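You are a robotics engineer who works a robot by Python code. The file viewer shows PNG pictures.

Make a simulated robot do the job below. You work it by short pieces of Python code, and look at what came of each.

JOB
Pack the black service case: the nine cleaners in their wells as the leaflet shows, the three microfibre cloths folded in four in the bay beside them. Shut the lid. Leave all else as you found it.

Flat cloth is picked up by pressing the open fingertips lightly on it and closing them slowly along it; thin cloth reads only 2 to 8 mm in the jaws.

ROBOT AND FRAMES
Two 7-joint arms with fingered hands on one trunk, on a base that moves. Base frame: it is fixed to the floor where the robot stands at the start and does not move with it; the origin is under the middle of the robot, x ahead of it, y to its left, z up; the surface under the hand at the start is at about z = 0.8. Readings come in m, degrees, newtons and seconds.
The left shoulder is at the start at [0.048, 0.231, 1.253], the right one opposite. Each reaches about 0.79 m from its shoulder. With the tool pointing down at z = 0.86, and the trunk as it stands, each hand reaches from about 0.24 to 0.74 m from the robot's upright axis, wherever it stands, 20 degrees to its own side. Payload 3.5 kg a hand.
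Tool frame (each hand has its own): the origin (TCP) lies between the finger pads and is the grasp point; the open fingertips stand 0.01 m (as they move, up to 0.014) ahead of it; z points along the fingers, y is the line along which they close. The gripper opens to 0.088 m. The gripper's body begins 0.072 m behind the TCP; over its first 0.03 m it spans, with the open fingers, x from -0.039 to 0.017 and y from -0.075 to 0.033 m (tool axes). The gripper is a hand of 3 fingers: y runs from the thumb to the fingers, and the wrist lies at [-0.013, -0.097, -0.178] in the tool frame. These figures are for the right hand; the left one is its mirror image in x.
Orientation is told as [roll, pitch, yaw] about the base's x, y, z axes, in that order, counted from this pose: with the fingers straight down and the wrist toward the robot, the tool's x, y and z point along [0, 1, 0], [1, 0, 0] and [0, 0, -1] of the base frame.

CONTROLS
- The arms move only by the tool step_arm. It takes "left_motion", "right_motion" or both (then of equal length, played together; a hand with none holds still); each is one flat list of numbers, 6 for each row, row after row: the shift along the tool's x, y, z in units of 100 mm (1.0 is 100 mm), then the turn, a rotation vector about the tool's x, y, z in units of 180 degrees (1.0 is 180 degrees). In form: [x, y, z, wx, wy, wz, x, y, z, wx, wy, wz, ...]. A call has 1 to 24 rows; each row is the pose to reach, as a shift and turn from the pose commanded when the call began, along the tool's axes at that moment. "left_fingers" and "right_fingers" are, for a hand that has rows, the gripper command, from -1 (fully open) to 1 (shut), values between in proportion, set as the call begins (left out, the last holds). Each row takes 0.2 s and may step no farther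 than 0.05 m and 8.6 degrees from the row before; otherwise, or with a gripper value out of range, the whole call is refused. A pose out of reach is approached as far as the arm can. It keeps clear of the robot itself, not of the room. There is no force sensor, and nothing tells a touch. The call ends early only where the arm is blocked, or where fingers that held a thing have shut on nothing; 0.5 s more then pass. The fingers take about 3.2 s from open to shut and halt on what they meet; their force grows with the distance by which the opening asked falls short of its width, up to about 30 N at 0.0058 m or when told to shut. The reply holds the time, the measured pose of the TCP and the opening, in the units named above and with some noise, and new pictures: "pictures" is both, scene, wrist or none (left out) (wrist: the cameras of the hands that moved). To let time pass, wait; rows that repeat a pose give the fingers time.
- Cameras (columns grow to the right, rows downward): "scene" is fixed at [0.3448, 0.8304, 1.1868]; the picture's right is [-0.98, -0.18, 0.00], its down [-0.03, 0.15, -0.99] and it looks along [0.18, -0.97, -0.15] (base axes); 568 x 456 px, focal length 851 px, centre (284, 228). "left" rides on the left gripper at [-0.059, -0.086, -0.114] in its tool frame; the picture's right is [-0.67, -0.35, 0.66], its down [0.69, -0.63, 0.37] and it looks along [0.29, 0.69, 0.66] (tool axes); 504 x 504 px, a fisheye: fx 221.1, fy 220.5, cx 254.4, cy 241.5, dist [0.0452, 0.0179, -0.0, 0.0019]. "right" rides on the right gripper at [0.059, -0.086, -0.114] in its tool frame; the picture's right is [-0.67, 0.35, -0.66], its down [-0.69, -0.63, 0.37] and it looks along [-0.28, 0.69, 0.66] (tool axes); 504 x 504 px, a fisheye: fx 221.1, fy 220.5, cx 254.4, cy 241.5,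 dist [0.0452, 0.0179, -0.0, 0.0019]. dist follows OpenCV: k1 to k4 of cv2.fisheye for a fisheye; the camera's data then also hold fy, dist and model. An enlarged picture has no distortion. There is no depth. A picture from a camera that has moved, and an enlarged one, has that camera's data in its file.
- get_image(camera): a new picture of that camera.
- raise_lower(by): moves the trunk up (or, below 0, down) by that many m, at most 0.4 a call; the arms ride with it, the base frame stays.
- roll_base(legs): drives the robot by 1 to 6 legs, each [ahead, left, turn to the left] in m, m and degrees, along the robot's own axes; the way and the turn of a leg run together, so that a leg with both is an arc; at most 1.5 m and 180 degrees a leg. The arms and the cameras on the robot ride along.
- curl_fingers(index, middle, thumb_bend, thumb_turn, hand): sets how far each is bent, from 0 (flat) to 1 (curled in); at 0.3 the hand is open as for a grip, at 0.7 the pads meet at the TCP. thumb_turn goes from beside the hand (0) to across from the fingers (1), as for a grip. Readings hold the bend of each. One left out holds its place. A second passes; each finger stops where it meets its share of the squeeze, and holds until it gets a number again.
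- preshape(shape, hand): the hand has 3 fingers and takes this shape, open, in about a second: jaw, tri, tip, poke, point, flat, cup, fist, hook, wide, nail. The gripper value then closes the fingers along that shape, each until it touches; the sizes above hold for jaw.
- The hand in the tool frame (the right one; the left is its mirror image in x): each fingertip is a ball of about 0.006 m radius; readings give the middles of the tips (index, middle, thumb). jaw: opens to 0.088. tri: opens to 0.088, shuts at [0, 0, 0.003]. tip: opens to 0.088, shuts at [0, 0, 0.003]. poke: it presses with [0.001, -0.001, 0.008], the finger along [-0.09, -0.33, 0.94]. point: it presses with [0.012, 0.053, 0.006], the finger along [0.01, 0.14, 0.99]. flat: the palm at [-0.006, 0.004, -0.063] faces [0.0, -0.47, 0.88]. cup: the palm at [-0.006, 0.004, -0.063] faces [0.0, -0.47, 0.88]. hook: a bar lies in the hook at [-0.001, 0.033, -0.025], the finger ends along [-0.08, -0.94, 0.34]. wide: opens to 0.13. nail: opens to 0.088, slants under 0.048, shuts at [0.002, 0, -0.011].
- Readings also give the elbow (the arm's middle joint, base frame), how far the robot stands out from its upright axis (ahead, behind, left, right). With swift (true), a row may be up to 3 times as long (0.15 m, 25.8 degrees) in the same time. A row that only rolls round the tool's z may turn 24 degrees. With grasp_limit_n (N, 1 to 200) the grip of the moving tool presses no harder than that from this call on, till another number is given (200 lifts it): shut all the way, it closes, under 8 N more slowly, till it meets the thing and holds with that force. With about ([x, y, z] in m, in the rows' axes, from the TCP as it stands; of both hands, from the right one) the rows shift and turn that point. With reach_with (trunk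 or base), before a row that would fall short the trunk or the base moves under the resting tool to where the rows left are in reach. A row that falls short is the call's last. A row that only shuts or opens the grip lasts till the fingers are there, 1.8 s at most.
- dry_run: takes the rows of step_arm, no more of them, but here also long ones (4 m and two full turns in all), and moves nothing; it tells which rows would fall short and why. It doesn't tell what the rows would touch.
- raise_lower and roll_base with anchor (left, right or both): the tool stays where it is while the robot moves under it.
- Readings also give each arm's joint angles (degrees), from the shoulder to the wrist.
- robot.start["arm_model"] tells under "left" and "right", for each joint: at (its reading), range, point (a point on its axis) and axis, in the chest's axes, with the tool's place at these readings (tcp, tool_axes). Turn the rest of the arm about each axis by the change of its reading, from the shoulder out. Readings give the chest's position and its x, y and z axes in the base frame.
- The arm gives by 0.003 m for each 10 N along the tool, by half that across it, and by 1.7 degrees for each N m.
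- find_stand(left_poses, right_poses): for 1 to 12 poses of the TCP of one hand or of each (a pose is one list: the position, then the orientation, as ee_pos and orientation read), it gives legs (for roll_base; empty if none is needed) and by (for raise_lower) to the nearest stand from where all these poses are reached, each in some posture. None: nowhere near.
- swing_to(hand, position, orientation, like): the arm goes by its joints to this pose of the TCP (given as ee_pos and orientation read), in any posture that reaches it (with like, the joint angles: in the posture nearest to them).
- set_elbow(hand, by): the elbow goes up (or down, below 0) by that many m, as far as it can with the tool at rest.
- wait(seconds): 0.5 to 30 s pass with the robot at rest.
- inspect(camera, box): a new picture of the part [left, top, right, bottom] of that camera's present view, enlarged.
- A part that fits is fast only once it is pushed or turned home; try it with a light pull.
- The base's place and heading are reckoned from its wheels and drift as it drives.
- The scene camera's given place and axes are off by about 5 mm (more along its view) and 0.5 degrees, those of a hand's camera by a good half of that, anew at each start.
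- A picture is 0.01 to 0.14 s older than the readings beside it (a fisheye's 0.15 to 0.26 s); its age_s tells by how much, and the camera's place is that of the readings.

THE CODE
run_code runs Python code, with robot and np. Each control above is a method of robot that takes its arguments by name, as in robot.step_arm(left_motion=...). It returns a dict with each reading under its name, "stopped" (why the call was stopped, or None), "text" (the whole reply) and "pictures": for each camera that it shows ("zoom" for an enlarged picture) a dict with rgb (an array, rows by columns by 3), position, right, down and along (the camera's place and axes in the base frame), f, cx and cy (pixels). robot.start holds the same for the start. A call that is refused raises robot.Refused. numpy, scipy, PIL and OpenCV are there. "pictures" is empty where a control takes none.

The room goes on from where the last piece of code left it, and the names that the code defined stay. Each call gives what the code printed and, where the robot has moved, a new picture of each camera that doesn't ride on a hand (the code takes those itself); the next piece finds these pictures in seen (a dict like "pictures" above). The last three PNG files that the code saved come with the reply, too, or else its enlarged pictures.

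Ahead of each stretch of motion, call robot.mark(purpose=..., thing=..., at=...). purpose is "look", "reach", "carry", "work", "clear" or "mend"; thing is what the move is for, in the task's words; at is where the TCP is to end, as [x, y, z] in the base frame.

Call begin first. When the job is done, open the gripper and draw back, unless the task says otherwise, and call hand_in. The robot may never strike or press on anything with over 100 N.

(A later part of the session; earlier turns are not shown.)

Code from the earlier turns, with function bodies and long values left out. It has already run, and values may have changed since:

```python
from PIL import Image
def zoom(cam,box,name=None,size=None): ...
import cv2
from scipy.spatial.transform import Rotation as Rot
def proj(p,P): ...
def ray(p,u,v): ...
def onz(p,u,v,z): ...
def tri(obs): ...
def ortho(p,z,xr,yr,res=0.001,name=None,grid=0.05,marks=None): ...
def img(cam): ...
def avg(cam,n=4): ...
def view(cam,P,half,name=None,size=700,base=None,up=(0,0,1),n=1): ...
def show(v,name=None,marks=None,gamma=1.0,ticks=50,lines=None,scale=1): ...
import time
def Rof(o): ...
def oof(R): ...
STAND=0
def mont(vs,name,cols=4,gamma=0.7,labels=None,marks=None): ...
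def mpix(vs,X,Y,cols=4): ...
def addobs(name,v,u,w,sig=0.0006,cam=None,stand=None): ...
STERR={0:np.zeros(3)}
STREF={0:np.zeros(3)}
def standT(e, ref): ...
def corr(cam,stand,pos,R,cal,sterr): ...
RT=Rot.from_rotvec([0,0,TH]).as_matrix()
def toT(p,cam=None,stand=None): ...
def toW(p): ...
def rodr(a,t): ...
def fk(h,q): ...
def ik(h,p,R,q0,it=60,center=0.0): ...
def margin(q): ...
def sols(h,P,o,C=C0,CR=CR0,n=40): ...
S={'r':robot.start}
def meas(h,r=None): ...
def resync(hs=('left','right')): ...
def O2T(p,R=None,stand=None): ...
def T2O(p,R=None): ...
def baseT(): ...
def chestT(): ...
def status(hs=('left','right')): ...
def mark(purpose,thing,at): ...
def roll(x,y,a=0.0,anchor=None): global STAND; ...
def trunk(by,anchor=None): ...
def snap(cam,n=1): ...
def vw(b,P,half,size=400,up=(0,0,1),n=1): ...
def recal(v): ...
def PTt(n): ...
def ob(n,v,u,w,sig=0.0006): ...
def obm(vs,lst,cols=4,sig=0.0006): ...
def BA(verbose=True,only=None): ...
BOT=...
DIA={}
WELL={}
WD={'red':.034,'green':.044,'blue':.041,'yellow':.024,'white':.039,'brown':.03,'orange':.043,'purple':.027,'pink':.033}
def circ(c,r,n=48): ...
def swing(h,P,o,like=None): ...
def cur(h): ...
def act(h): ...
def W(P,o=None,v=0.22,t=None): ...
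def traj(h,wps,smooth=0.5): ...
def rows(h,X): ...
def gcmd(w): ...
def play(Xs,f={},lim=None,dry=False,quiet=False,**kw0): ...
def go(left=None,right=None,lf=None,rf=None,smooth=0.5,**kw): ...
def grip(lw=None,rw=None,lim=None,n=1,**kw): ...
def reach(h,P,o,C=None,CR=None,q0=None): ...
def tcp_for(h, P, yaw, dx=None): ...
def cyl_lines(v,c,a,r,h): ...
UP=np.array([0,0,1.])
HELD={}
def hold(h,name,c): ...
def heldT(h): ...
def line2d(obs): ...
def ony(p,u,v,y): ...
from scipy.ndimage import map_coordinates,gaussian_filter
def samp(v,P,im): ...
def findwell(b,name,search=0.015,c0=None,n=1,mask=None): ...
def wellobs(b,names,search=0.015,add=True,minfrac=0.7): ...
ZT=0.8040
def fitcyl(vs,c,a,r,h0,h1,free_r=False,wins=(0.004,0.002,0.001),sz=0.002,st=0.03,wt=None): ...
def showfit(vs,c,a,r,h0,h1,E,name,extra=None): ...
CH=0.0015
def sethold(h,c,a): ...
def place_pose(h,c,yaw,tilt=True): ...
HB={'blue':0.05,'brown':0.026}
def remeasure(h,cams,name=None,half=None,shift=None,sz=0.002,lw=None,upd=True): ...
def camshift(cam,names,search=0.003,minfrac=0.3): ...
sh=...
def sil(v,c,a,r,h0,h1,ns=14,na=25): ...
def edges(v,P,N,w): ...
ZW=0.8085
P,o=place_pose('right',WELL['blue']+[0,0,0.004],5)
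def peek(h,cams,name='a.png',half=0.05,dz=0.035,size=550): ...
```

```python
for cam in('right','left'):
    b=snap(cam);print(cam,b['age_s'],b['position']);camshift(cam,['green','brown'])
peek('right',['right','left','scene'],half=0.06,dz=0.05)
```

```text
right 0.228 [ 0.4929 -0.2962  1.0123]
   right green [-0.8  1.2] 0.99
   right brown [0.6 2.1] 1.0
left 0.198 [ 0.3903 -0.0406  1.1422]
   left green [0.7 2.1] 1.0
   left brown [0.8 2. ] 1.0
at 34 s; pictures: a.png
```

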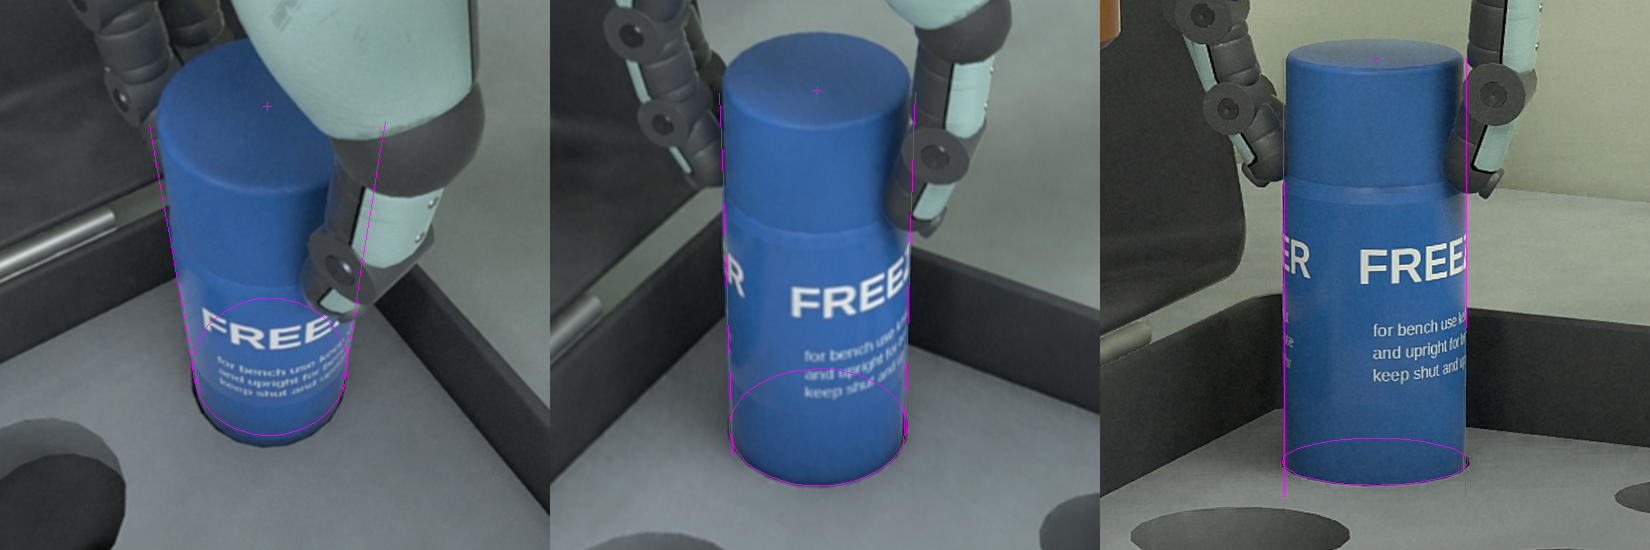

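```python
P,o=place_pose('right',[*WELL['blue'][:2],ZW-0.0003],5)
go(right=[W(P,o,v=0.04)],smooth=0.3)
mark('clear','blue cleaner',P+[0,0,0.06])
grip(rw=0.054)
mark('reach','green cleaner',[0.705,-0.44,0.89])
go(right=[W(P+[0,0,0.06],5,v=0.15),W([0.58,-0.44,0.99],25),W([0.64,-0.52,0.99],40),W(None,t=0.2)],rf=0.066)
R6=snap('right',2);show(R6,'a.png',scale=2,gamma=0.8)
v=vw(snap('scene'),WELL['blue']+[0,0,0.03],0.06,600);show(v,'b.png',marks=[[*WELL['blue'][:2],ZW+BOT['blue'][2]-ZT]])
```

```text
t 34.6 stopped None base [ 0.006 -0.107 -0.097] trunk [-0.181, 0.273] out [0.62, 0.25, 0.48, 0.54]
  right [ 0.578 -0.345  0.885] [ 0.6 -0.   5.1] err mm [-0.4  0.2  1. ] w 0.032 q [64.3, 68.5, -50.8, 109.7, 76.2, -79.7, 76.2] elb [ 0.28 -0.58  1.06]
t 35.9 stopped None base [ 0.006 -0.107 -0.097] trunk [-0.181, 0.273] out [0.63, 0.25, 0.48, 0.54]
  right [ 0.5783 -0.3454  0.8844] [0.6 0.1 5.1] err mm [-0.2 -0.1  0.4] w 0.0538 q [64.3, 68.5, -50.9, 109.7, 76.2, -79.7, 76.1] elb [ 0.28 -0.58  1.06]
t 38.1 stopped None base [ 0.006 -0.107 -0.097] trunk [-0.181, 0.273] out [0.69, 0.25, 0.48, 0.55]
  right [ 0.6394 -0.5205  0.9894] [ 0.  -0.4 40. ] err mm [-0.6 -0.5 -0.6] w 0.0659 q [71.7, 70.5, -35.7, 60.9, 125.7, -90.0, -10.3] elb [ 0.29 -0.58  1.1 ]
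at 38 s; pictures: scene, a.png, b.png
```

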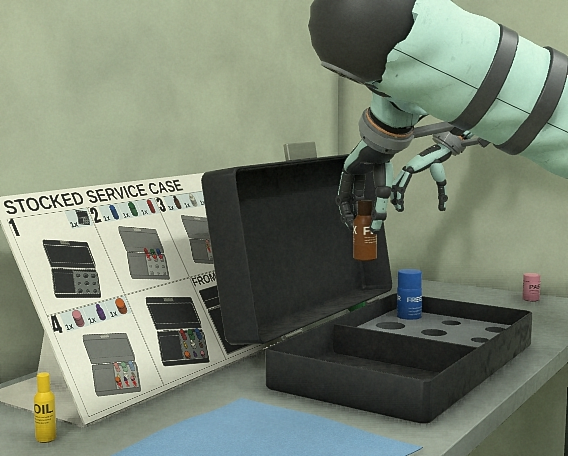

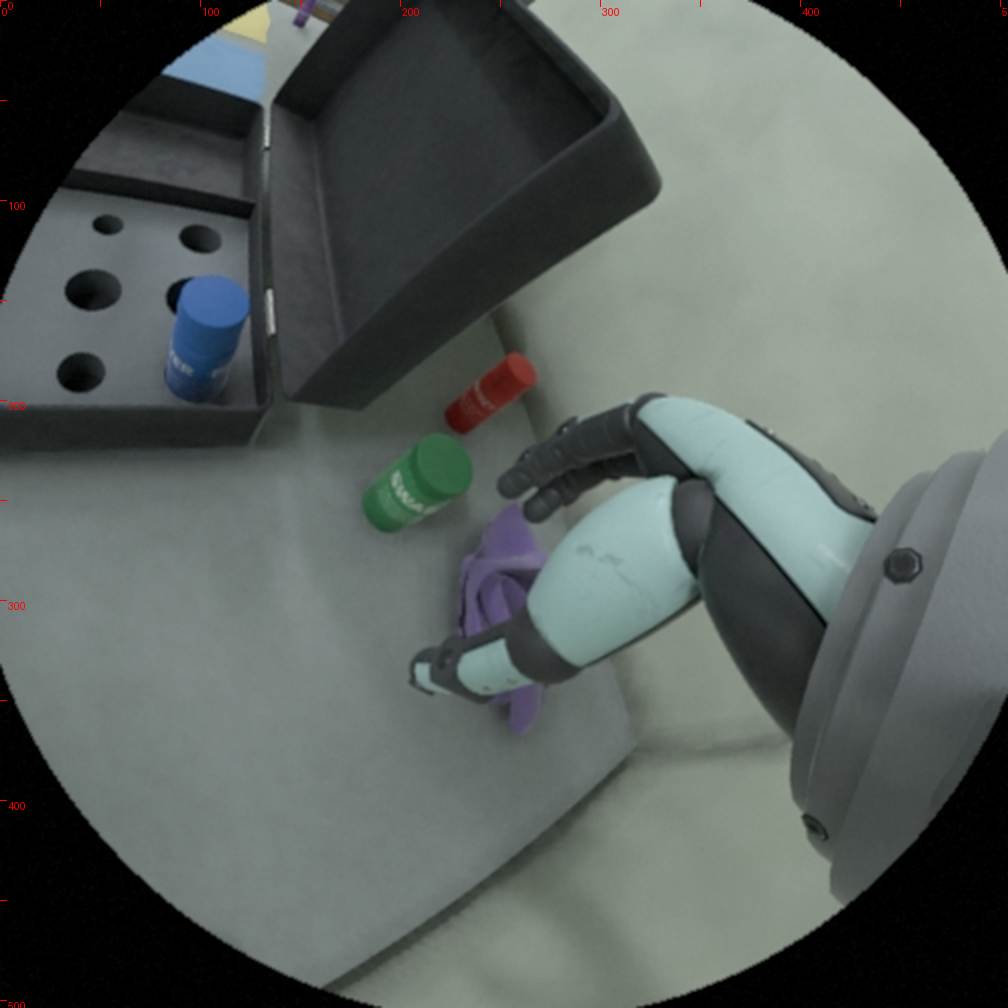

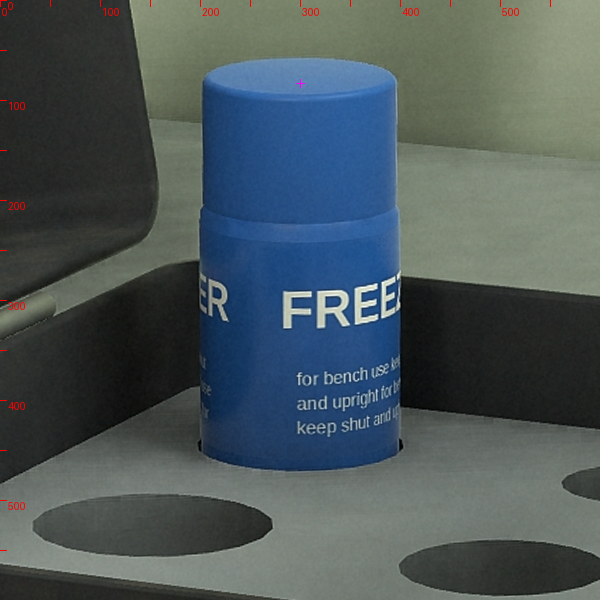

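```python
camshift('right',['white','brown','yellow'])
g0=onz(R6,388/2,507/2,ZT);r0=onz(R6,460/2,419/2,ZT);print(g0,r0)
DIA.update(green=0.0445,red=0.0348);HB.update(green=0.05,red=0.06)
vg=vw(R6,g0+[0,0,0.045],0.065,700,n=2);vr_=vw(R6,r0+[0,0,0.05],0.065,700,n=2)
for n,v,c0 in(('green',vg,g0),('red',vr_,r0)):
    c,a,r,E=fitcyl([v],c0,UP,DIA[n]/2,0.004,HB[n],sz=0.0001,st=0.001,free_r=True,wins=(0.008,0.004,0.002,0.001));print(n,c,2*r)
    BOT[n]=c.copy();showfit([v],c,a,r,0.004,HB[n],E,n+'.png')
    show(v,n+'.png',gamma=0.7,lines=cyl_lines(v,c,UP,r,0.1),marks=[c+[0,0,z] for z in(0.08,0.09,0.1,0.11)])
v=vw(R6,[0.78,-0.45,0.82],0.22,900);show(v,'a.png',gamma=0.7)
```

```text
right white [ 2.3 -4.6] 0.99
   right brown [ 2.6 -3.9] 1.0
   right yellow [ 1.9 -5.7] 0.98
[ 0.721  -0.4409  0.804 ] [ 0.8253 -0.3557  0.804 ]
green [ 0.7199 -0.4406  0.804 ] 0.04504349645260843
red [ 0.8238 -0.356   0.804 ] 0.035079927187177964
at 38 s; pictures: green.png, red.png, a.png
```

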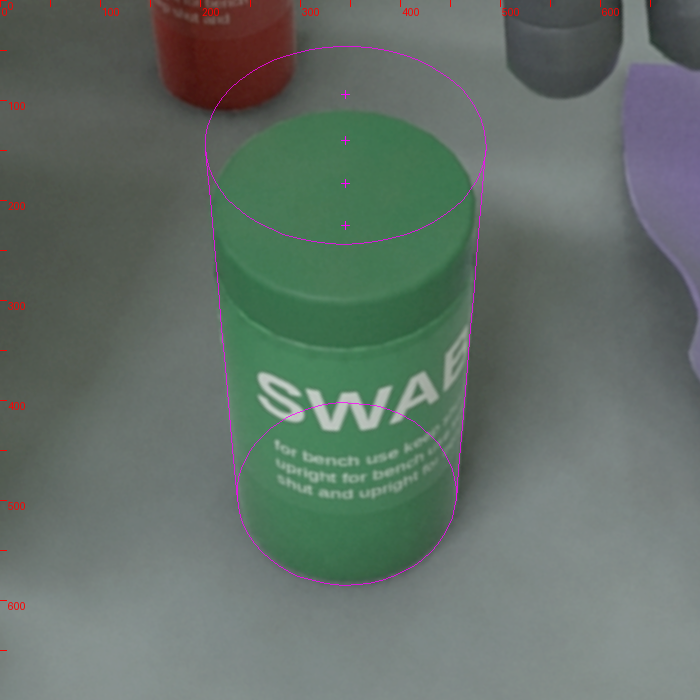

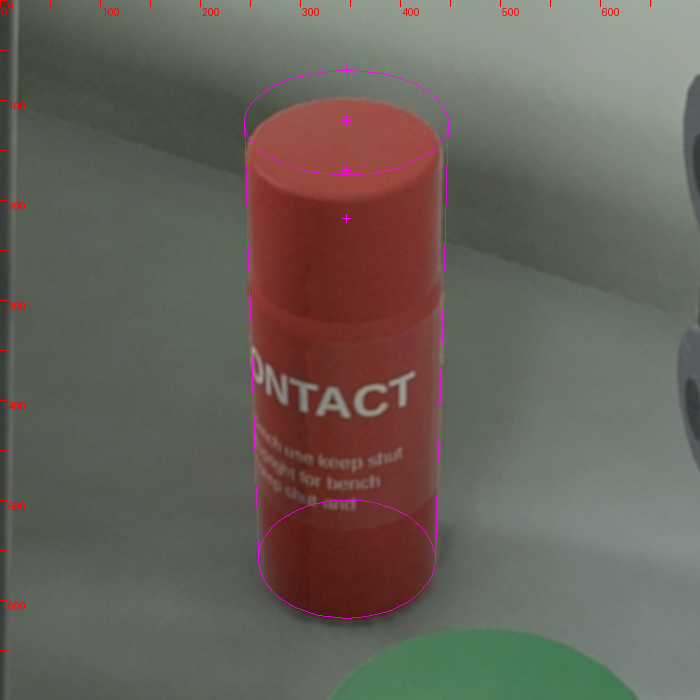

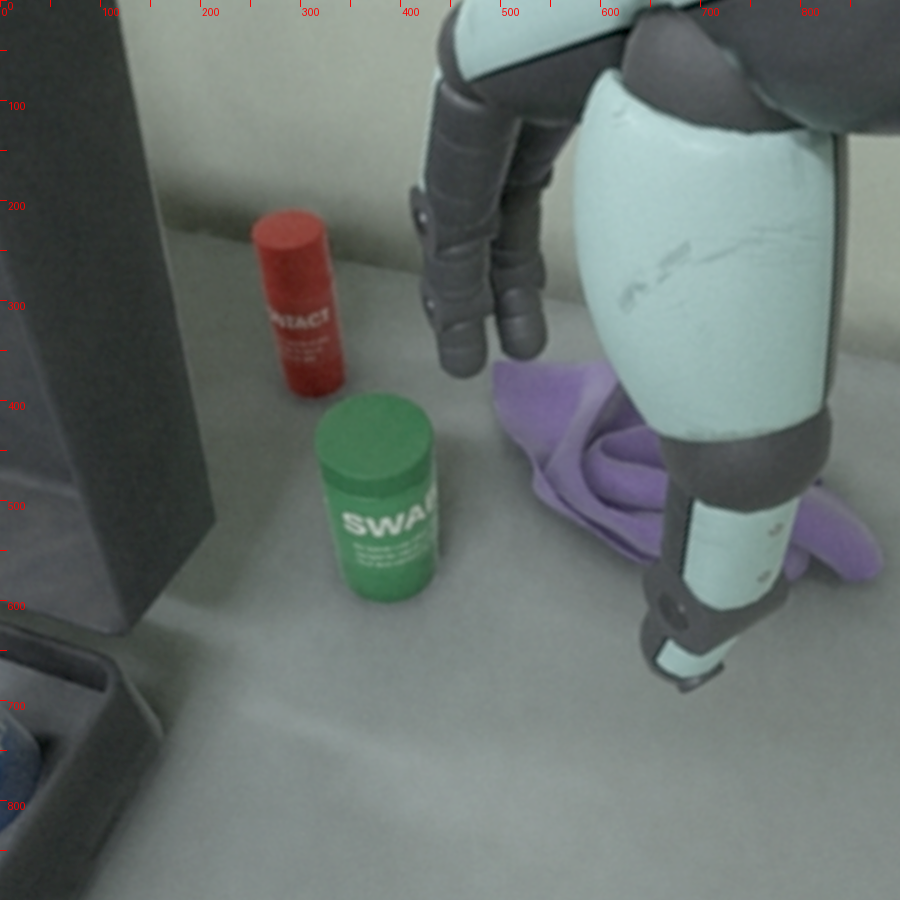

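```python
BOT['green']=np.array([0.718,-0.437,ZT+0.085]);BOT['red']=np.array([0.822,-0.351,ZT+0.095]);DIA.update(green=0.0447,red=0.0349)
def boxd(P,c,half,R=np.eye(3)):
    q=np.abs((P-c)@R)-half;return np.linalg.norm(np.maximum(q,0),axis=-1)+np.minimum(q.max(-1),0)
HINGE=np.array([0.622,-0.189,0.8602]);LID={'ang':99.5}
def lidframe(ang):
    a=np.radians(ang);u=np.array([-np.cos(a),0,np.sin(a)]);n=np.array([np.sin(a),0,np.cos(a)]);return u,n   # u: hinge->front edge, n: outward
def obst(P,skip=()):
    u,n=lidframe(LID['ang']);R=np.stack([u,[0,1,0],n],1);d={}
    d['lid']=np.minimum(boxd(P,HINGE+u*0.122+n*0.029,np.array([0.118,0.197,0.029]),R),boxd(P,HINGE+u*0.245+n*0.0+[0,0,0],np.array([0.025,0.03,0.006]),R))
    d['case']=boxd(P,np.array([0.499,-0.189,0.831]),np.array([0.118,0.197,0.027]))
    d['wallR']=P[:,1]+0.786;d['wallB']=0.965-P[:,0];d['table']=boxd(P,np.array([0.636,-0.04,0.787]),np.array([0.299,0.705,0.017]))
    ul=np.array([0.5,0,0.866]);d['leaflet']=boxd(P,np.array([0.788,0.0265,0.936]),np.array([0.152,0.209,0.004]),np.stack([ul,[0,1,0],[-0.866,0,0.5]],1))
    for k,b in BOT.items():
        if k not in skip: d[k]=np.maximum(np.hypot(P[:,0]-b[0],P[:,1]-b[1])-DIA[k]/2,P[:,2]-b[2])
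    return d
def spheres(h,q,C,CR,w=0.06):
    p,R,pts,ax=fk(h,q);p=C+CR@p;R=CR@R;pts=C+pts@CR.T;s=1 if h=='right' else -1
    T=[(0,w/2+.006,0,.012,'fing'),(0,w/2+.014,-.035,.016,'fing'),(0,.025,-.07,.02,'knuck'),(0,-w/2-.006,0,.009,'thumb'),(0,-w/2-.008,-.03,.012,'thumb'),(-.003,-.028,-.065,.02,'thumb'),
       (-.01,-.015,-.09,.028,'palm'),(-.012,-.05,-.12,.04,'flange'),(.059,-.086,-.114,.022,'cam'),(.059,-.10,-.135,.022,'cam'),(.03,-.09,-.145,.015,'cam')]
    Sx=[(p+R@np.array([s*a,b,c]),r,n) for a,b,c,r,n in T]
    wr=pts[5]*0.5+0.5*(p+R@np.array([-s*.013,-.097,-.178]));wr=p+R@np.array([-s*.013,-.097,-.178]);el=pts[3]
    Sx+=[(wr,.048,'wrist')]+[(wr+(el-wr)*t,.044,'forearm') for t in np.linspace(.15,.85,7)]+[(el,.072,'elbow')]+[(el+(pts[1]-el)*t,.055,'upper') for t in(.25,.5,.75)]
    return np.array([x[0] for x in Sx]),np.array([x[1] for x in Sx]),[x[2] for x in Sx]
def clear(h,q,C,CR,w=0.06,skip=()):
    P,r,nm=spheres(h,q,C,CR,w);d=obst(P,skip);out=[]
    for k,v in d.items():
        if k in skip: continue
        i=(v-r).argmin();out.append((round(float((v-r)[i]),3),k,nm[i]))
    return sorted(out)
def chest_at(x,y,a,low):
    """chest pose in the bench frame for a stand and a trunk lowering from the start"""
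    pit=np.radians(3.76+64.5*low);Rz=Rot.from_euler('z',a,degrees=True).as_matrix()
    return np.array([x,y,0])+Rz@np.array([-0.028+0.3*np.sin(pit),0,1.2259-low*1.037]),Rz@Rot.from_euler('y',pit).as_matrix()
def sim(h,X,q0=None,C=None,CR=None,w=0.06,skip=(),center=0.02,verbose=True):
    if C is None: C,CR=chestT()
    q=np.array(S['r'][h+'_joint angles'] if q0 is None else q0,float);best={};em=0;mm=999
    for x in X:
        q,e=ik(h,CR.T@(x[:3]-C),CR.T@Rof(x[3:]),q,40,0);em=max(em,e);mm=min(mm,margin(q))
        for d,k,n in clear(h,q,C,CR,w,skip):
            if k not in best or d<best[k][0]: best[k]=(d,k,n,x[:3].round(2).tolist())
    if verbose: print(h,'q',q.round(0),'err',round(em,4),'margin',round(mm),'elbow',(C+CR@fk(h,q)[2][3]).round(2),sorted(best.values())[:3])
    return q
def lin(*xs,n=8):
    xs=[np.r_[x[:3],0,0,x[3]] if len(x)==4 else np.array(x,float) for x in xs]
    return np.vstack([np.linspace(a,b,n) for a,b in zip(xs[:-1],xs[1:])])
BOT['blue']=np.array([*WELL['blue'][:2],0.908]);bro=BOT['brown'].copy()
print(chestT()[0],chest_at(*baseT(),0.12)[0])
sim('right',lin([.578,-.345,.884,5],[.578,-.345,.944,5],[.58,-.44,.99,25],[.64,-.52,.99,40]),[64.3,68.5,-50.9,109.7,76.2,-79.7,76.1],skip=('blue',))
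qn=S['r']['right_joint angles']
for stand in[(0.11,-0.25,15,0.12),(0.12,-0.22,20,0.12),(0.11,-0.22,25,0.12),(0.12,-0.25,10,0.2)]:
    C,CR=chest_at(*stand);print(stand)
    p,R,_,_=fk('right',qn);x0=np.r_[C+CR@p,oof(CR@R)];print(x0.round(2))
    q=sim('right',lin(x0,[.718,-.437,.93,45],[.718,-.437,.875,45]),qn,C,CR,skip=('green',))
    q=sim('right',lin([.718,-.437,.875,45],[.71,-.46,.95,45],[.58,-.46,1.01,35],[.55,-.279,1.01,20],[.574,-.279,.88,20]),q,C,CR,skip=('green',))
    q=sim('right',lin([.574,-.279,.88,20],[.56,-.279,.96,20],[.57,-.47,.97,45],[.80,-.50,.96,80],[.822,-.351,.94,85],[.822,-.351,.88,85]),q,C,CR,skip=('green','red'))
```

```text
[ 0.0422 -0.1094  1.1015] [ 0.0382 -0.1067  1.1015]
right q [ 72.  70. -36.  59. 126. -91. -11.] err 0.0001 margin 34 elbow [ 0.3  -0.57  1.1 ] [(-0.006, 'lid', 'fing', [0.58, -0.34, 0.88]), (0.014, 'case', 'fing', [0.58, -0.34, 0.88]), (0.068, 'table', 'fing', [0.58, -0.34, 0.88])]
(0.11, -0.25, 15, 0.12)
[ 0.82 -0.48  0.99 -0.26 -0.42 55.25]
right q [ 46.  82. -38. 103. 100. -57.  15.] err 0.0001 margin 38 elbow [ 0.44 -0.7   1.08] [(0.017, 'wallR', 'elbow', [0.72, -0.44, 0.93]), (0.026, 'lid', 'knuck', [0.72, -0.44, 0.93]), (0.056, 'red', 'fing', [0.78, -0.46, 0.97])]
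right q [-66. 147.  77. 129.  68. -73. 117.] err 0.007 margin 0 elbow [ 0.48 -0.58  1.21] [(-0.007, 'wallR', 'elbow', [0.65, -0.46, 0.98]), (-0.005, 'lid', 'fing', [0.57, -0.28, 0.88]), (0.029, 'case', 'fing', [0.57, -0.28, 0.9])]
right q [-66. 147.  57.  77. 164. -37. -62.] err 0.0854 margin 0 elbow [ 0.48 -0.58  1.2 ] [(-0.031, 'wallR', 'elbow', [0.57, -0.47, 0.97]), (0.003, 'lid', 'fing', [0.57, -0.28, 0.88]), (0.014, 'case', 'fing', [0.57, -0.28, 0.88])]
(0.12, -0.22, 20, 0.12)
[ 0.85 -0.39  0.99 -0.26 -0.42 60.25]
right q [ 29.  98. -32. 107. 109. -42.   4.] err 0.0001 margin 37 elbow [ 0.43 -0.67  1.13] [(0.026, 'lid', 'knuck', [0.72, -0.44, 0.93]), (0.037, 'red', 'fing', [0.76, -0.42, 0.95]), (0.041, 'wallR', 'elbow', [0.72, -0.44, 0.88])]
right q [-44. 144.  41. 140.  58. -59. 130.] err 0.008 margin 0 elbow [ 0.49 -0.53  1.26] [(-0.0, 'lid', 'fing', [0.57, -0.28, 0.88]), (0.01, 'case', 'fing', [0.57, -0.28, 0.88]), (0.021, 'blue', 'thumb', [0.57, -0.28, 0.88])]
right q [-66. 146.  52.  71. 164. -45. -58.] err 0.0585 margin 0 elbow [ 0.52 -0.52  1.2 ] [(-0.006, 'lid', 'cam', [0.82, -0.35, 0.88]), (-0.004, 'wallR', 'elbow', [0.57, -0.47, 0.97]), (0.01, 'case', 'fing', [0.57, -0.28, 0.88])]
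(0.11, -0.22, 25, 0.12)
[ 0.85 -0.32  0.99 -0.26 -0.42 65.25]
right q [ 17. 110. -30. 106. 122. -29.  -9.] err 0.0002 margin 28 elbow [ 0.44 -0.65  1.18] [(-0.008, 'lid', 'cam', [0.81, -0.36, 0.98]), (0.037, 'red', 'fing', [0.76, -0.4, 0.95]), (0.059, 'table', 'fing', [0.72, -0.44, 0.88])]
right q [-66. 128.  62. 141.  62. -70. 120.] err 0.0155 margin 0 elbow [ 0.5  -0.57  1.2 ] [(-0.0, 'lid', 'fing', [0.57, -0.28, 0.88]), (0.01, 'case', 'fing', [0.57, -0.28, 0.88]), (0.021, 'blue', 'thumb', [0.57, -0.28, 0.88])]
right q [-66. 140.  50.  73. 164. -46. -59.] err 0.0561 margin 0 elbow [ 0.52 -0.52  1.2 ] [(-0.005, 'lid', 'cam', [0.82, -0.35, 0.88]), (0.004, 'wallR', 'elbow', [0.57, -0.47, 0.97]), (0.01, 'case', 'fing', [0.57, -0.28, 0.88])]
(0.12, -0.25, 10, 0.2)
[ 0.82 -0.54  0.86  3.08  3.52 50.34]
right q [ 62.  86. -35. 108. 109. -70.  23.] err 0.0001 margin 36 elbow [ 0.45 -0.71  1.02] [(0.006, 'wallR', 'elbow', [0.72, -0.44, 0.89]), (0.026, 'lid', 'knuck', [0.72, -0.44, 0.93]), (0.039, 'table', 'fing', [0.82, -0.54, 0.86])]
right q [  87.   63.  -54.  141.   98. -116.  122.] err 0.0002 margin 3 elbow [ 0.54 -0.6   1.02] [(-0.017, 'wallR', 'elbow', [0.64, -0.46, 0.98]), (-0.0, 'lid', 'fing', [0.57, -0.28, 0.88]), (0.01, 'case', 'fing', [0.57, -0.28, 0.88])]
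right q [  83.   45.  -25.   53.  123. -111.  -19.] err 0.0001 margin 2 elbow [ 0.57 -0.53  0.97] [(-0.036, 'wallR', 'elbow', [0.57, -0.47, 0.97]), (-0.0, 'lid', 'fing', [0.57, -0.28, 0.88]), (0.01, 'case', 'fing', [0.57, -0.28, 0.88])]
at 38 s; pictures: none, as the robot has not moved
```

```python
_obst=obst
def obst(P,skip=()):
    d=_obst(P,skip);u,n=lidframe(LID['ang']);R=np.stack([u,[0,1,0],n],1)
    cav=boxd(P,HINGE+u*0.122-n*0.046,np.array([0.114,0.193,0.1]),R);d['lid']=np.maximum(d['lid'],-cav)
    cav=boxd(P,np.array([0.499,-0.189,0.9323]),np.array([0.114,0.193,0.1]));d['case']=np.maximum(d['case'],-cav)
    return d
def simv(h,X,q,C,CR,w=0.055,skip=()):
    q=np.array(q,float);best=(9,);em=0;mm=999
    for x in X:
        q,e=ik(h,CR.T@(x[:3]-C),CR.T@Rof(x[3:]),q,30,0);em=max(em,e);mm=min(mm,margin(q))
        best=min(best,clear(h,q,C,CR,w,skip)[0])
    return q,em,mm,best
res=[]
t0=time.time()
for bx,by,ba in [(0.12,-0.12,0),(0.12,-0.17,0),(0.12,-0.22,0),(0.12,-0.14,8),(0.12,-0.19,8),(0.09,-0.19,0),(0.09,-0.19,8),(0.12,-0.26,-8)]:
    C,CR=chest_at(bx,by,ba,0.12);p,R,_,_=fk('right',qn);x0=np.r_[C+CR@p,oof(CR@R)]
    q1,e1,m1,b1_=simv('right',lin(x0,[.718,-.437,.93,45],[.718,-.437,.875,45],[.70,-.46,.96,45],[.58,-.44,1.01,35],[.56,-.279,1.01,15],[.574,-.279,.88,15],n=4),qn,C,CR,skip=('green',))
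    print((bx,by,ba),'green',round(e1,3),round(m1),b1_)
    for yaw,rl in[(85,0),(85,-20),(95,-35),(75,-15),(100,-50)]:
        q,e,m,b=simv('right',lin([.574,-.279,.88,15],[.56,-.279,.96,15],[.58,-.44,.97,40],[.78,-.49,.95,rl,0,yaw],[.822,-.351,.93,rl,0,yaw],[.822,-.351,.88,rl,0,yaw],n=5),q1,C,CR,skip=('green','red','blue'))
        print('    red',yaw,rl,round(e,3),round(m),b,q.round(0))
print(time.time()-t0)
```

```text
(0.12, -0.12, 0) green 0.0 7 (0.007, 'lid', 'fing')
    red 85 0 0.035 6 (-0.002, 'lid', 'forearm') [  84.   22.   41.   22.   54. -118.  -53.]
    red 85 -20 0.0 6 (0.007, 'lid', 'fing') [ 74.  41. -34.  45. 115. -84. -61.]
    red 95 -35 0.0 6 (0.007, 'lid', 'fing') [ 66.  43. -28.  57. 113. -77. -78.]
    red 75 -15 0.0 6 (0.005, 'lid', 'cam') [ 75.  41. -36.  47. 111. -81. -48.]
    red 100 -50 0.0 6 (0.007, 'lid', 'fing') [ 57.  44. -22.  65. 113. -67. -95.]
(0.12, -0.17, 0) green 0.0 9 (0.007, 'lid', 'fing')
    red 85 0 0.029 8 (0.007, 'lid', 'fing') [  86.   17.   41.   22.   52. -115.  -52.]
    red 85 -20 0.0 8 (0.007, 'lid', 'fing') [ 76.  39. -40.  49. 114. -78. -56.]
    red 95 -35 0.0 8 (0.007, 'lid', 'fing') [ 68.  42. -35.  60. 111. -70. -73.]
    red 75 -15 0.0 8 (0.005, 'lid', 'cam') [ 77.  39. -42.  50. 110. -76. -43.]
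    red 100 -50 0.0 8 (0.007, 'lid', 'fing') [ 60.  43. -30.  68. 109. -59. -91.]
(0.12, -0.22, 0) green 0.0 11 (-0.015, 'wallR', 'elbow')
    red 85 0 0.03 0 (-0.017, 'wallR', 'elbow') [ 95.  21. -82.   5. 164. -96. -59.]
    red 85 -20 0.0 10 (-0.017, 'wallR', 'elbow') [ 79.  36. -45.  50. 111. -74. -52.]
    red 95 -35 0.0 10 (-0.017, 'wallR', 'elbow') [ 71.  39. -40.  62. 107. -65. -68.]
    red 75 -15 0.0 10 (-0.017, 'wallR', 'elbow') [ 80.  36. -47.  51. 108. -72. -39.]
    red 100 -50 0.0 10 (-0.017, 'wallR', 'elbow') [ 63.  41. -37.  70. 104. -52. -85.]
(0.12, -0.14, 8) green 0.0 0 (0.007, 'lid', 'fing')
    red 85 0 0.001 0 (-0.008, 'lid', 'forearm') [  86.   38.  -37.   11.  129. -106.  -57.]
    red 85 -20 0.0 0 (0.007, 'lid', 'fing') [ 62.  51. -26.  62. 112. -84. -52.]
    red 95 -35 0.0 0 (0.007, 'lid', 'fing') [ 53.  51. -18.  70. 109. -77. -70.]
    red 75 -15 0.0 0 (0.005, 'lid', 'cam') [ 63.  52. -29.  63. 109. -81. -39.]
    red 100 -50 0.0 0 (0.007, 'lid', 'fing') [ 44.  47.  -8.  76. 106. -70. -87.]
(0.12, -0.19, 8) green 0.0 3 (0.007, 'lid', 'fing')
    red 85 0 0.0 2 (0.007, 'lid', 'fing') [  83.   38.  -37.   24.  126. -102.  -48.]
    red 85 -20 0.0 2 (0.007, 'lid', 'fing') [ 65.  49. -31.  64. 108. -80. -47.]
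    red 95 -35 0.0 2 (0.007, 'lid', 'fing') [ 57.  50. -26.  73. 106. -71. -65.]
    red 75 -15 0.0 2 (0.005, 'lid', 'cam') [ 66.  49. -33.  65. 105. -78. -34.]
    red 100 -50 0.0 2 (0.007, 'lid', 'fing') [ 48.  49. -20.  80. 103. -59. -83.]
(0.09, -0.19, 0) green 0.0 17 (0.007, 'lid', 'fing')
    red 85 0 0.055 0 (0.007, 'lid', 'fing') [ 93.  22.  36.   2.  46. -97. -61.]
    red 85 -20 0.0 15 (0.007, 'lid', 'fing') [ 86.  29. -42.  24. 117. -78. -68.]
    red 95 -35 0.0 15 (0.007, 'lid', 'fing') [ 75.  35. -37.  45. 113. -70. -80.]
    red 75 -15 0.0 15 (0.005, 'lid', 'cam') [ 86.  29. -44.  26. 114. -76. -55.]
    red 100 -50 0.0 15 (0.007, 'lid', 'fing') [ 66.  38. -32.  57. 111. -59. -96.]
(0.09, -0.19, 8) green 0.0 9 (0.007, 'lid', 'fing')
    red 85 0 0.027 8 (0.007, 'lid', 'fing') [  84.   24.   42.   22.   53. -115.  -51.]
    red 85 -20 0.0 8 (0.007, 'lid', 'fing') [ 71.  44. -31.  50. 110. -81. -54.]
    red 95 -35 0.0 8 (0.007, 'lid', 'fing') [ 63.  46. -26.  61. 107. -72. -71.]
    red 75 -15 0.0 8 (0.005, 'lid', 'cam') [ 72.  44. -33.  51. 106. -79. -41.]
    red 100 -50 0.0 8 (0.007, 'lid', 'fing') [ 54.  46. -21.  69. 106. -61. -89.]
(0.12, -0.26, -8) green 0.0 21 (-0.076, 'wallR', 'wrist')
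    red 85 0 0.057 20 (-0.035, 'wallR', 'elbow') [  89.    6.    6.   22.   72. -100.  -46.]
    red 85 -20 0.001 9 (-0.035, 'wallR', 'elbow') [ 95.  10. -47.  11. 117. -73. -71.]
    red 95 -35 0.0 20 (-0.035, 'wallR', 'elbow') [ 83.  21. -45.  43. 108. -63. -76.]
    red 75 -15 0.001 9 (-0.035, 'wallR', 'elbow') [ 96.   9. -49.  11. 115. -71. -58.]
    red 100 -50 0.0 20 (-0.035, 'wallR', 'elbow') [ 74.  25. -43.  56. 104. -51. -90.]
1.8124868869781494
at 38 s; pictures: none, as the robot has not moved
```

```python
C,CR=chest_at(0.10,-0.17,0,0.12)
print(clear('left',S['r']['left_joint angles'],C,CR,0.025,('brown',))[:2],clear('right',qn,C,CR)[:2])
mark('reach','green cleaner',[0.718,-0.437,0.875])
r=roll(0.098,-0.165,0);status()
def relocalize(obs_sets,search=0.015):
    """planar fit of the stand from wells seen by the hand cameras"""
    A=[];Bq=[]
    for cam,names in obs_sets.items():
        b=snap(cam)
        for n in names:
            f=findwell(b,n,search)
            if f is not None and f['frac']>0.6: A.append(f['c'][:2]);Bq.append(WELL[n][:2]);print('  ',cam,n,((f['c']-WELL[n])[:2]*1e3).round(1),round(f['frac'],2))
    applyfit(np.array(A),np.array(Bq))
def applyfit(A,Bq,rot=True):
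    ma,mb=A.mean(0),Bq.mean(0);a,b=A-ma,Bq-mb
    th=np.arctan2((a[:,0]*b[:,1]-a[:,1]*b[:,0]).sum(),(a*b).sum()+0.002) if rot and len(A)>2 else 0.
    Rz=Rot.from_rotvec([0,0,th]).as_matrix();ref=O2T(STREF[STAND]);new=Rz@(ref-np.r_[ma,0])+np.r_[mb,0]
    STERR[STAND]=np.r_[STERR[STAND][:2]+(RT@(new-ref))[:2],STERR[STAND][2]+th]
    print('stand corrected by mm',((mb-ma)*1e3).round(1),'deg',round(np.degrees(th),2),'resid',(np.abs(a@Rz[:2,:2].T-b).max()*1e3).round(1),baseT().round(3))
relocalize({'left':['red','green','yellow','white','brown','orange','purple','pink']})
R7=snap('right',2);show(R7,'a.png',scale=2,gamma=0.8)
```

```text
[(0.041, 'lid', 'fing'), (0.163, 'case', 'fing')] [(0.077, 'wallR', 'elbow'), (0.092, 'green', 'fing')]
t 39.9 stopped None base [ 0.104 -0.169  0.403] trunk [-0.181, 0.273] out [0.69, 0.26, 0.48, 0.55]
  left [ 0.5801 -0.084   1.0308] [ -0.2   0.  -24.9] err mm [0. 0. 0.] w 0.0222 q [120.3, 68.8, -88.5, 124.0, 99.4, -70.7, 83.5] elb [0.4  0.24 1.25]
  right [ 0.7334 -0.5784  0.99  ] [ 0.   0.  40.1] err mm [0. 0. 0.] w 0.0659 q [72.0, 70.5, -35.9, 60.8, 125.7, -90.5, -9.8] elb [ 0.38 -0.64  1.1 ]
   left red [0.5 1.4] 0.99
   left green [0.6 1.1] 0.99
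   left yellow [0.1 1.5] 1.0
   left white [0.2 1.1] 1.0
   left brown [0.3 0.6] 0.99
   left orange [-0.2  1.6] 0.67
stand corrected by mm [-0.2 -1.2] deg 0.0 resid 0.6 [ 0.104 -0.171  0.406]
at 40 s; pictures: scene, a.png
```

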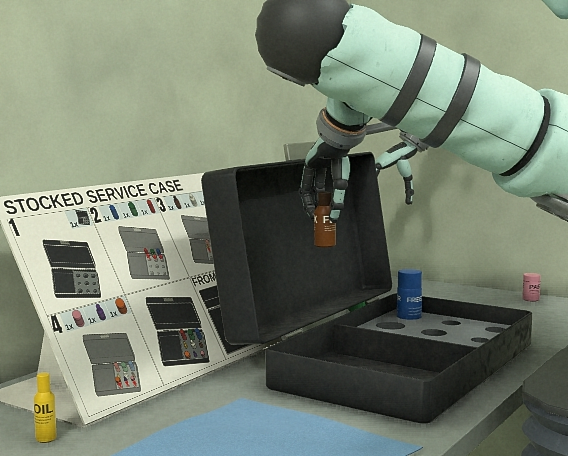

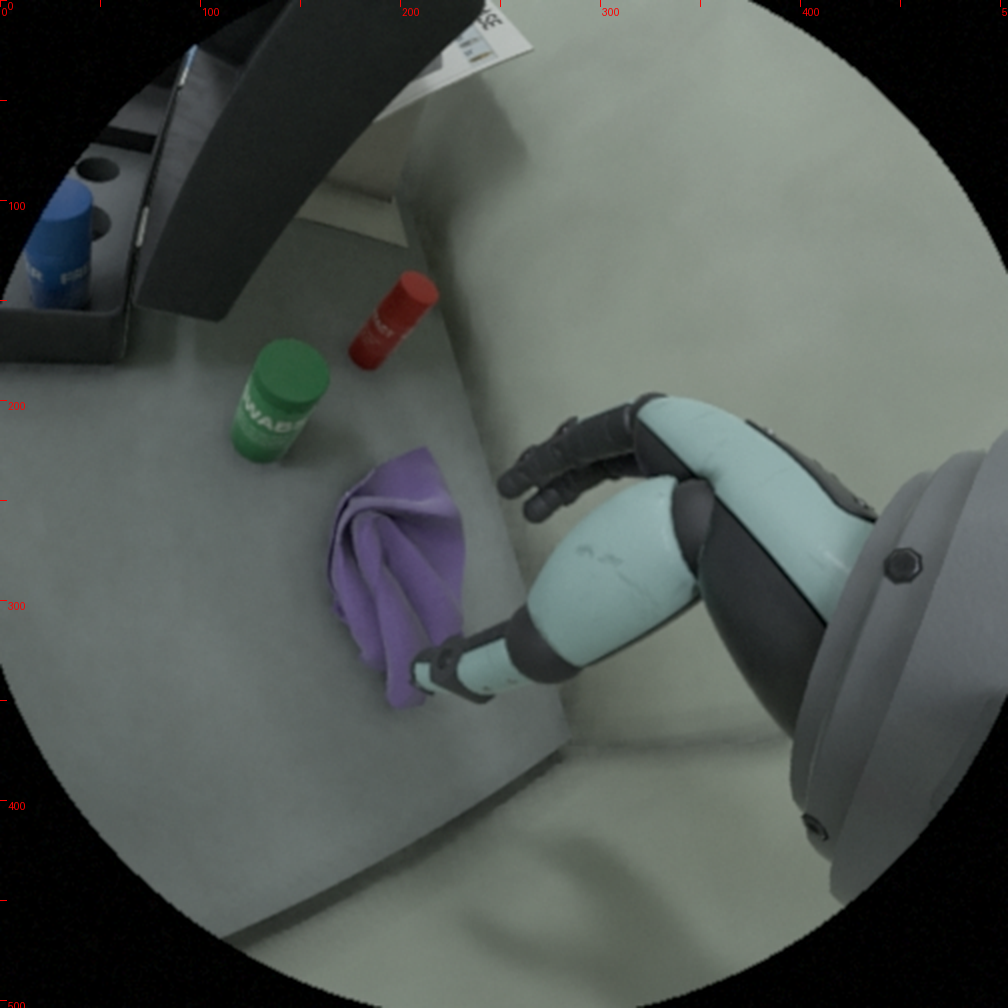

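```python
camshift('right',['red'])
def findbot(b,n,name=None,c0=None,wins=(0.005,0.002,0.001)):
    c0=np.array([*BOT[n][:2],ZT]) if c0 is None else c0
    v=vw(b,c0+[0,0,0.04],0.06,600,n=2)
    c,a,r,E=fitcyl([v],c0,UP,DIA[n]/2,0.004,HB[n],sz=0.0001,st=0.001,wins=wins);print(n,c,((c-c0)*1e3).round(1))
    I=show(v,name,gamma=0.7,lines=cyl_lines(v,c,UP,r,BOT[n][2]-ZT))
    return c,I
cg_,I1=findbot(R7,'green');cr_,I2=findbot(R7,'red')
M=Image.new('RGB',(1200,600));M.paste(I1,(0,0));M.paste(I2,(600,0));M.save('a.png')
PC1=vw(R7,[0.80,-0.53,0.815],0.13,1000,n=3);show(PC1,'b.png',gamma=0.65)
ortho(dict(PC1,rgb=(255*(PC1['rgb']/255.)**.65).astype(np.uint8)),0.808,(0.68,0.94),(-0.68,-0.40),0.0003,'c.png',grid=0.02)
```

```text
right red [0.1 0.5] 0.81
green [ 0.7184 -0.4393  0.804 ] [ 0.4 -2.3  0. ]
red [ 0.8219 -0.3557  0.804 ] [-0.1 -4.7 -0. ]
at 40 s; pictures: a.png, b.png, c.png
```

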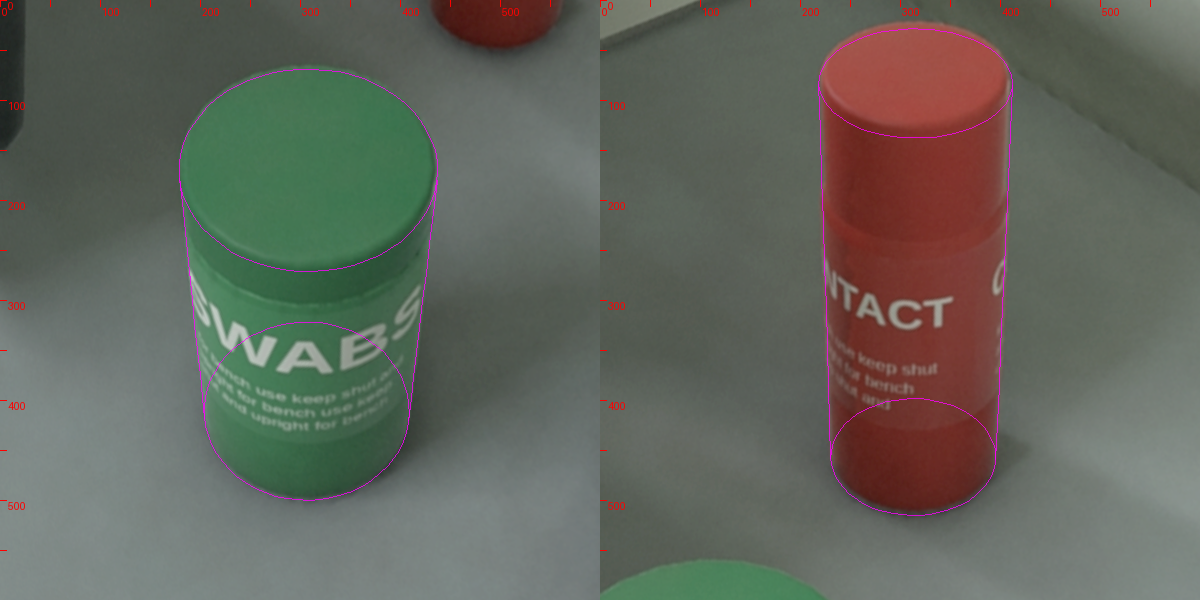

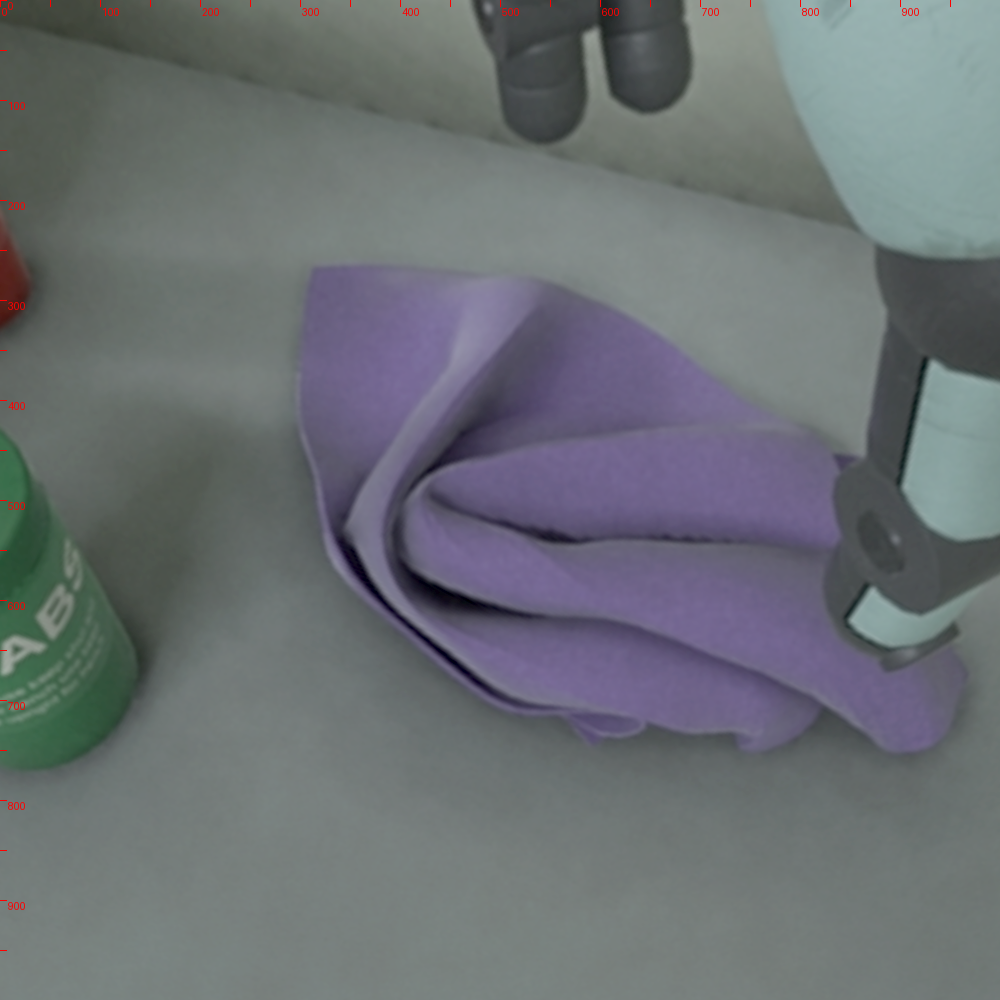

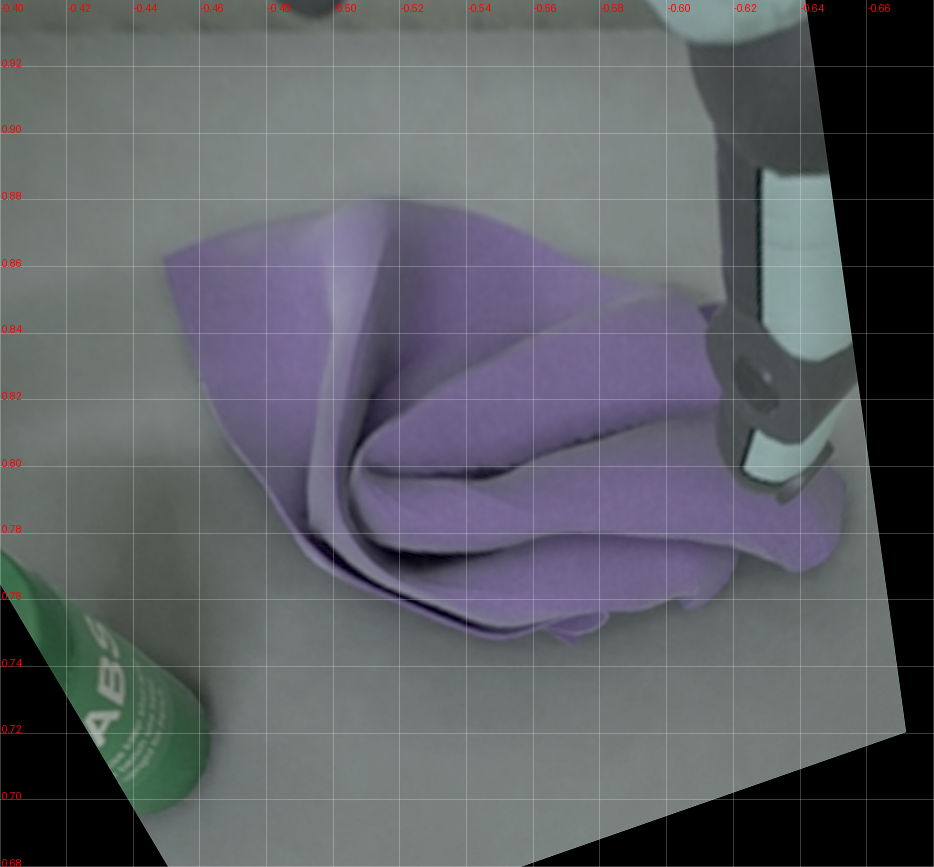

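```python
BOT['green'][:2]=[0.7184,-0.439];BOT['red']=np.array([0.8222,-0.3552,ZT+0.096])
resync()
Pg=tcp_for('right',[*BOT['green'][:2],0.870],40)
wp=[W(Pg+[0.003,-0.02,0.065],40),W(Pg+[0,0,0.035]),W(Pg,v=0.12)]
sim('right',traj('right',wp),skip=('green',),w=0.066)
go(right=wp)
grip(rw=0,lim=12);print(S['r']['right_fingertips'])
hold('right','green',[*BOT['green'][:2],ZT])
P,o=place_pose('right',WELL['green']+[0,0,0.008],10)
wp=[W(Pg+[0,-0.003,0.06],v=0.15),W([0.68,-0.46,0.99],40),W([0.575,-0.43,1.005],30),W([0.555,-0.29,1.005],o),W(P+[0,0,0.04]),W(P,v=0.12),W(None,t=0.3)]
sim('right',traj('right',wp),skip=('green',),w=0.04)
```

```text
right q [ 61.  63. -43.  84. 102. -68.   6.] err 0.0001 margin 39 elbow [ 0.39 -0.63  1.03] [(0.034, 'lid', 'knuck', [0.72, -0.44, 0.9]), (0.053, 'red', 'fing', [0.72, -0.44, 0.88]), (0.054, 'table', 'fing', [0.72, -0.44, 0.87])]
t 41.7 stopped None base [ 0.104 -0.171  0.406] trunk [-0.181, 0.273] out [0.67, 0.26, 0.48, 0.53]
  right [ 0.7169 -0.4371  0.8696] [ 0.1  0.1 40. ] err mm [-0.5  0.8 -0.4] w 0.0659 q [60.7, 62.8, -41.7, 84.9, 102.0, -68.5, 6.8] elb [ 0.38 -0.63  1.03]
t 43.5 stopped None base [ 0.104 -0.171  0.406] trunk [-0.181, 0.273] out [0.67, 0.26, 0.48, 0.53]
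  right [ 0.7171 -0.4371  0.8701] [ 0.1  0.  40. ] err mm [-0.4  0.7  0.1] w 0.0371 q [60.8, 62.9, -41.7, 84.9, 102.0, -68.6, 6.8] elb [ 0.38 -0.63  1.03]
[[0.005, 0.0214, 0.0038], [-0.0092, 0.024, 0.0026], [0.0003, -0.0286, 0.0025]]
right q [  77.   59.  -62.  129.   80. -101.  108.] err 0.0002 margin 11 elbow [ 0.43 -0.59  1.07] [(0.022, 'lid', 'fing', [0.57, -0.28, 0.91]), (0.03, 'wallR', 'elbow', [0.59, -0.43, 1.0]), (0.036, 'case', 'fing', [0.57, -0.28, 0.91])]
at 44 s; pictures: scene
```

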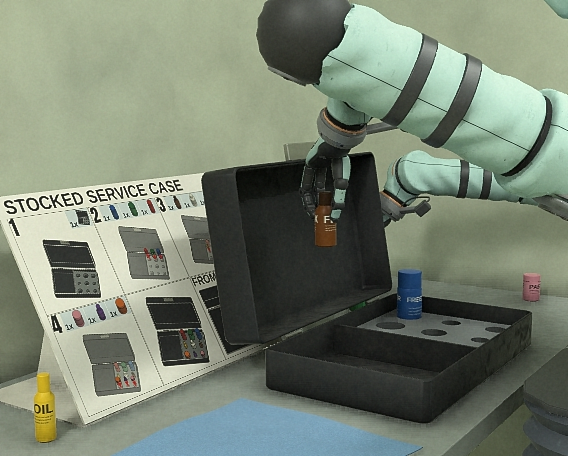

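```python
remeasure('right',['right'],sz=0.0002)
P,o=place_pose('right',WELL['green']+[0,0,0.008],10)
wp=[W(Pg+[0,-0.003,0.06],v=0.15),W([0.68,-0.46,0.99],40),W([0.58,-0.425,1.0],30),W([0.56,-0.29,1.0],o),W(P+[0,0,0.04]),W(P,v=0.12),W(None,t=0.3)]
mark('carry','green cleaner',P-[0,0,0.031])
go(right=wp)
def align(h,cams,wells,name='a.png',lw=None):
    global sh
    sh={cam:camshift(cam,wells if cam!='scene' else [n for n in wells if n in('blue','green','brown','white','purple','pink')]) for cam in cams}
    return remeasure(h,cams,name,shift=sh,lw=lw)
c,a,vs=align('right',['right','left','scene'],['green','white','red','brown'])
```

```text
green moved mm [-1.2 -3.  -0.1] tilt [ 0.1 -0.1] vs well [ 143.2 -163.   -28.4]
t 46.8 stopped None base [ 0.104 -0.171  0.406] trunk [-0.181, 0.273] out [0.53, 0.26, 0.48, 0.48]
  right [ 0.5758 -0.2735  0.9066] [ 0.1  0.2 10.1] err mm [-0.5  1.   0.1] w 0.0359 q [78.6, 58.4, -63.2, 129.0, 80.3, -100.8, 108.6] elb [ 0.43 -0.59  1.08]
   right white [1.7 0.4] 1.0
   right red [1.1 0.1] 1.0
   right brown [1.8 0.5] 0.99
   left green [1.9 0.6] 0.43
   left white [2.2 0.4] 1.0
   left red [1.9 0.3] 1.0
   left brown [2.2 0.4] 1.0
   scene green [ 0.4 -0.7] 0.64
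   scene white [ 0.5 -1. ] 0.82
   scene brown [ 0.3 -0.9] 0.88
green moved mm [-2.   1.2  0.2] tilt [ 0.8 -1.1] vs well [-2.7  2.3  8.3]
at 47 s; pictures: scene, a.png
```

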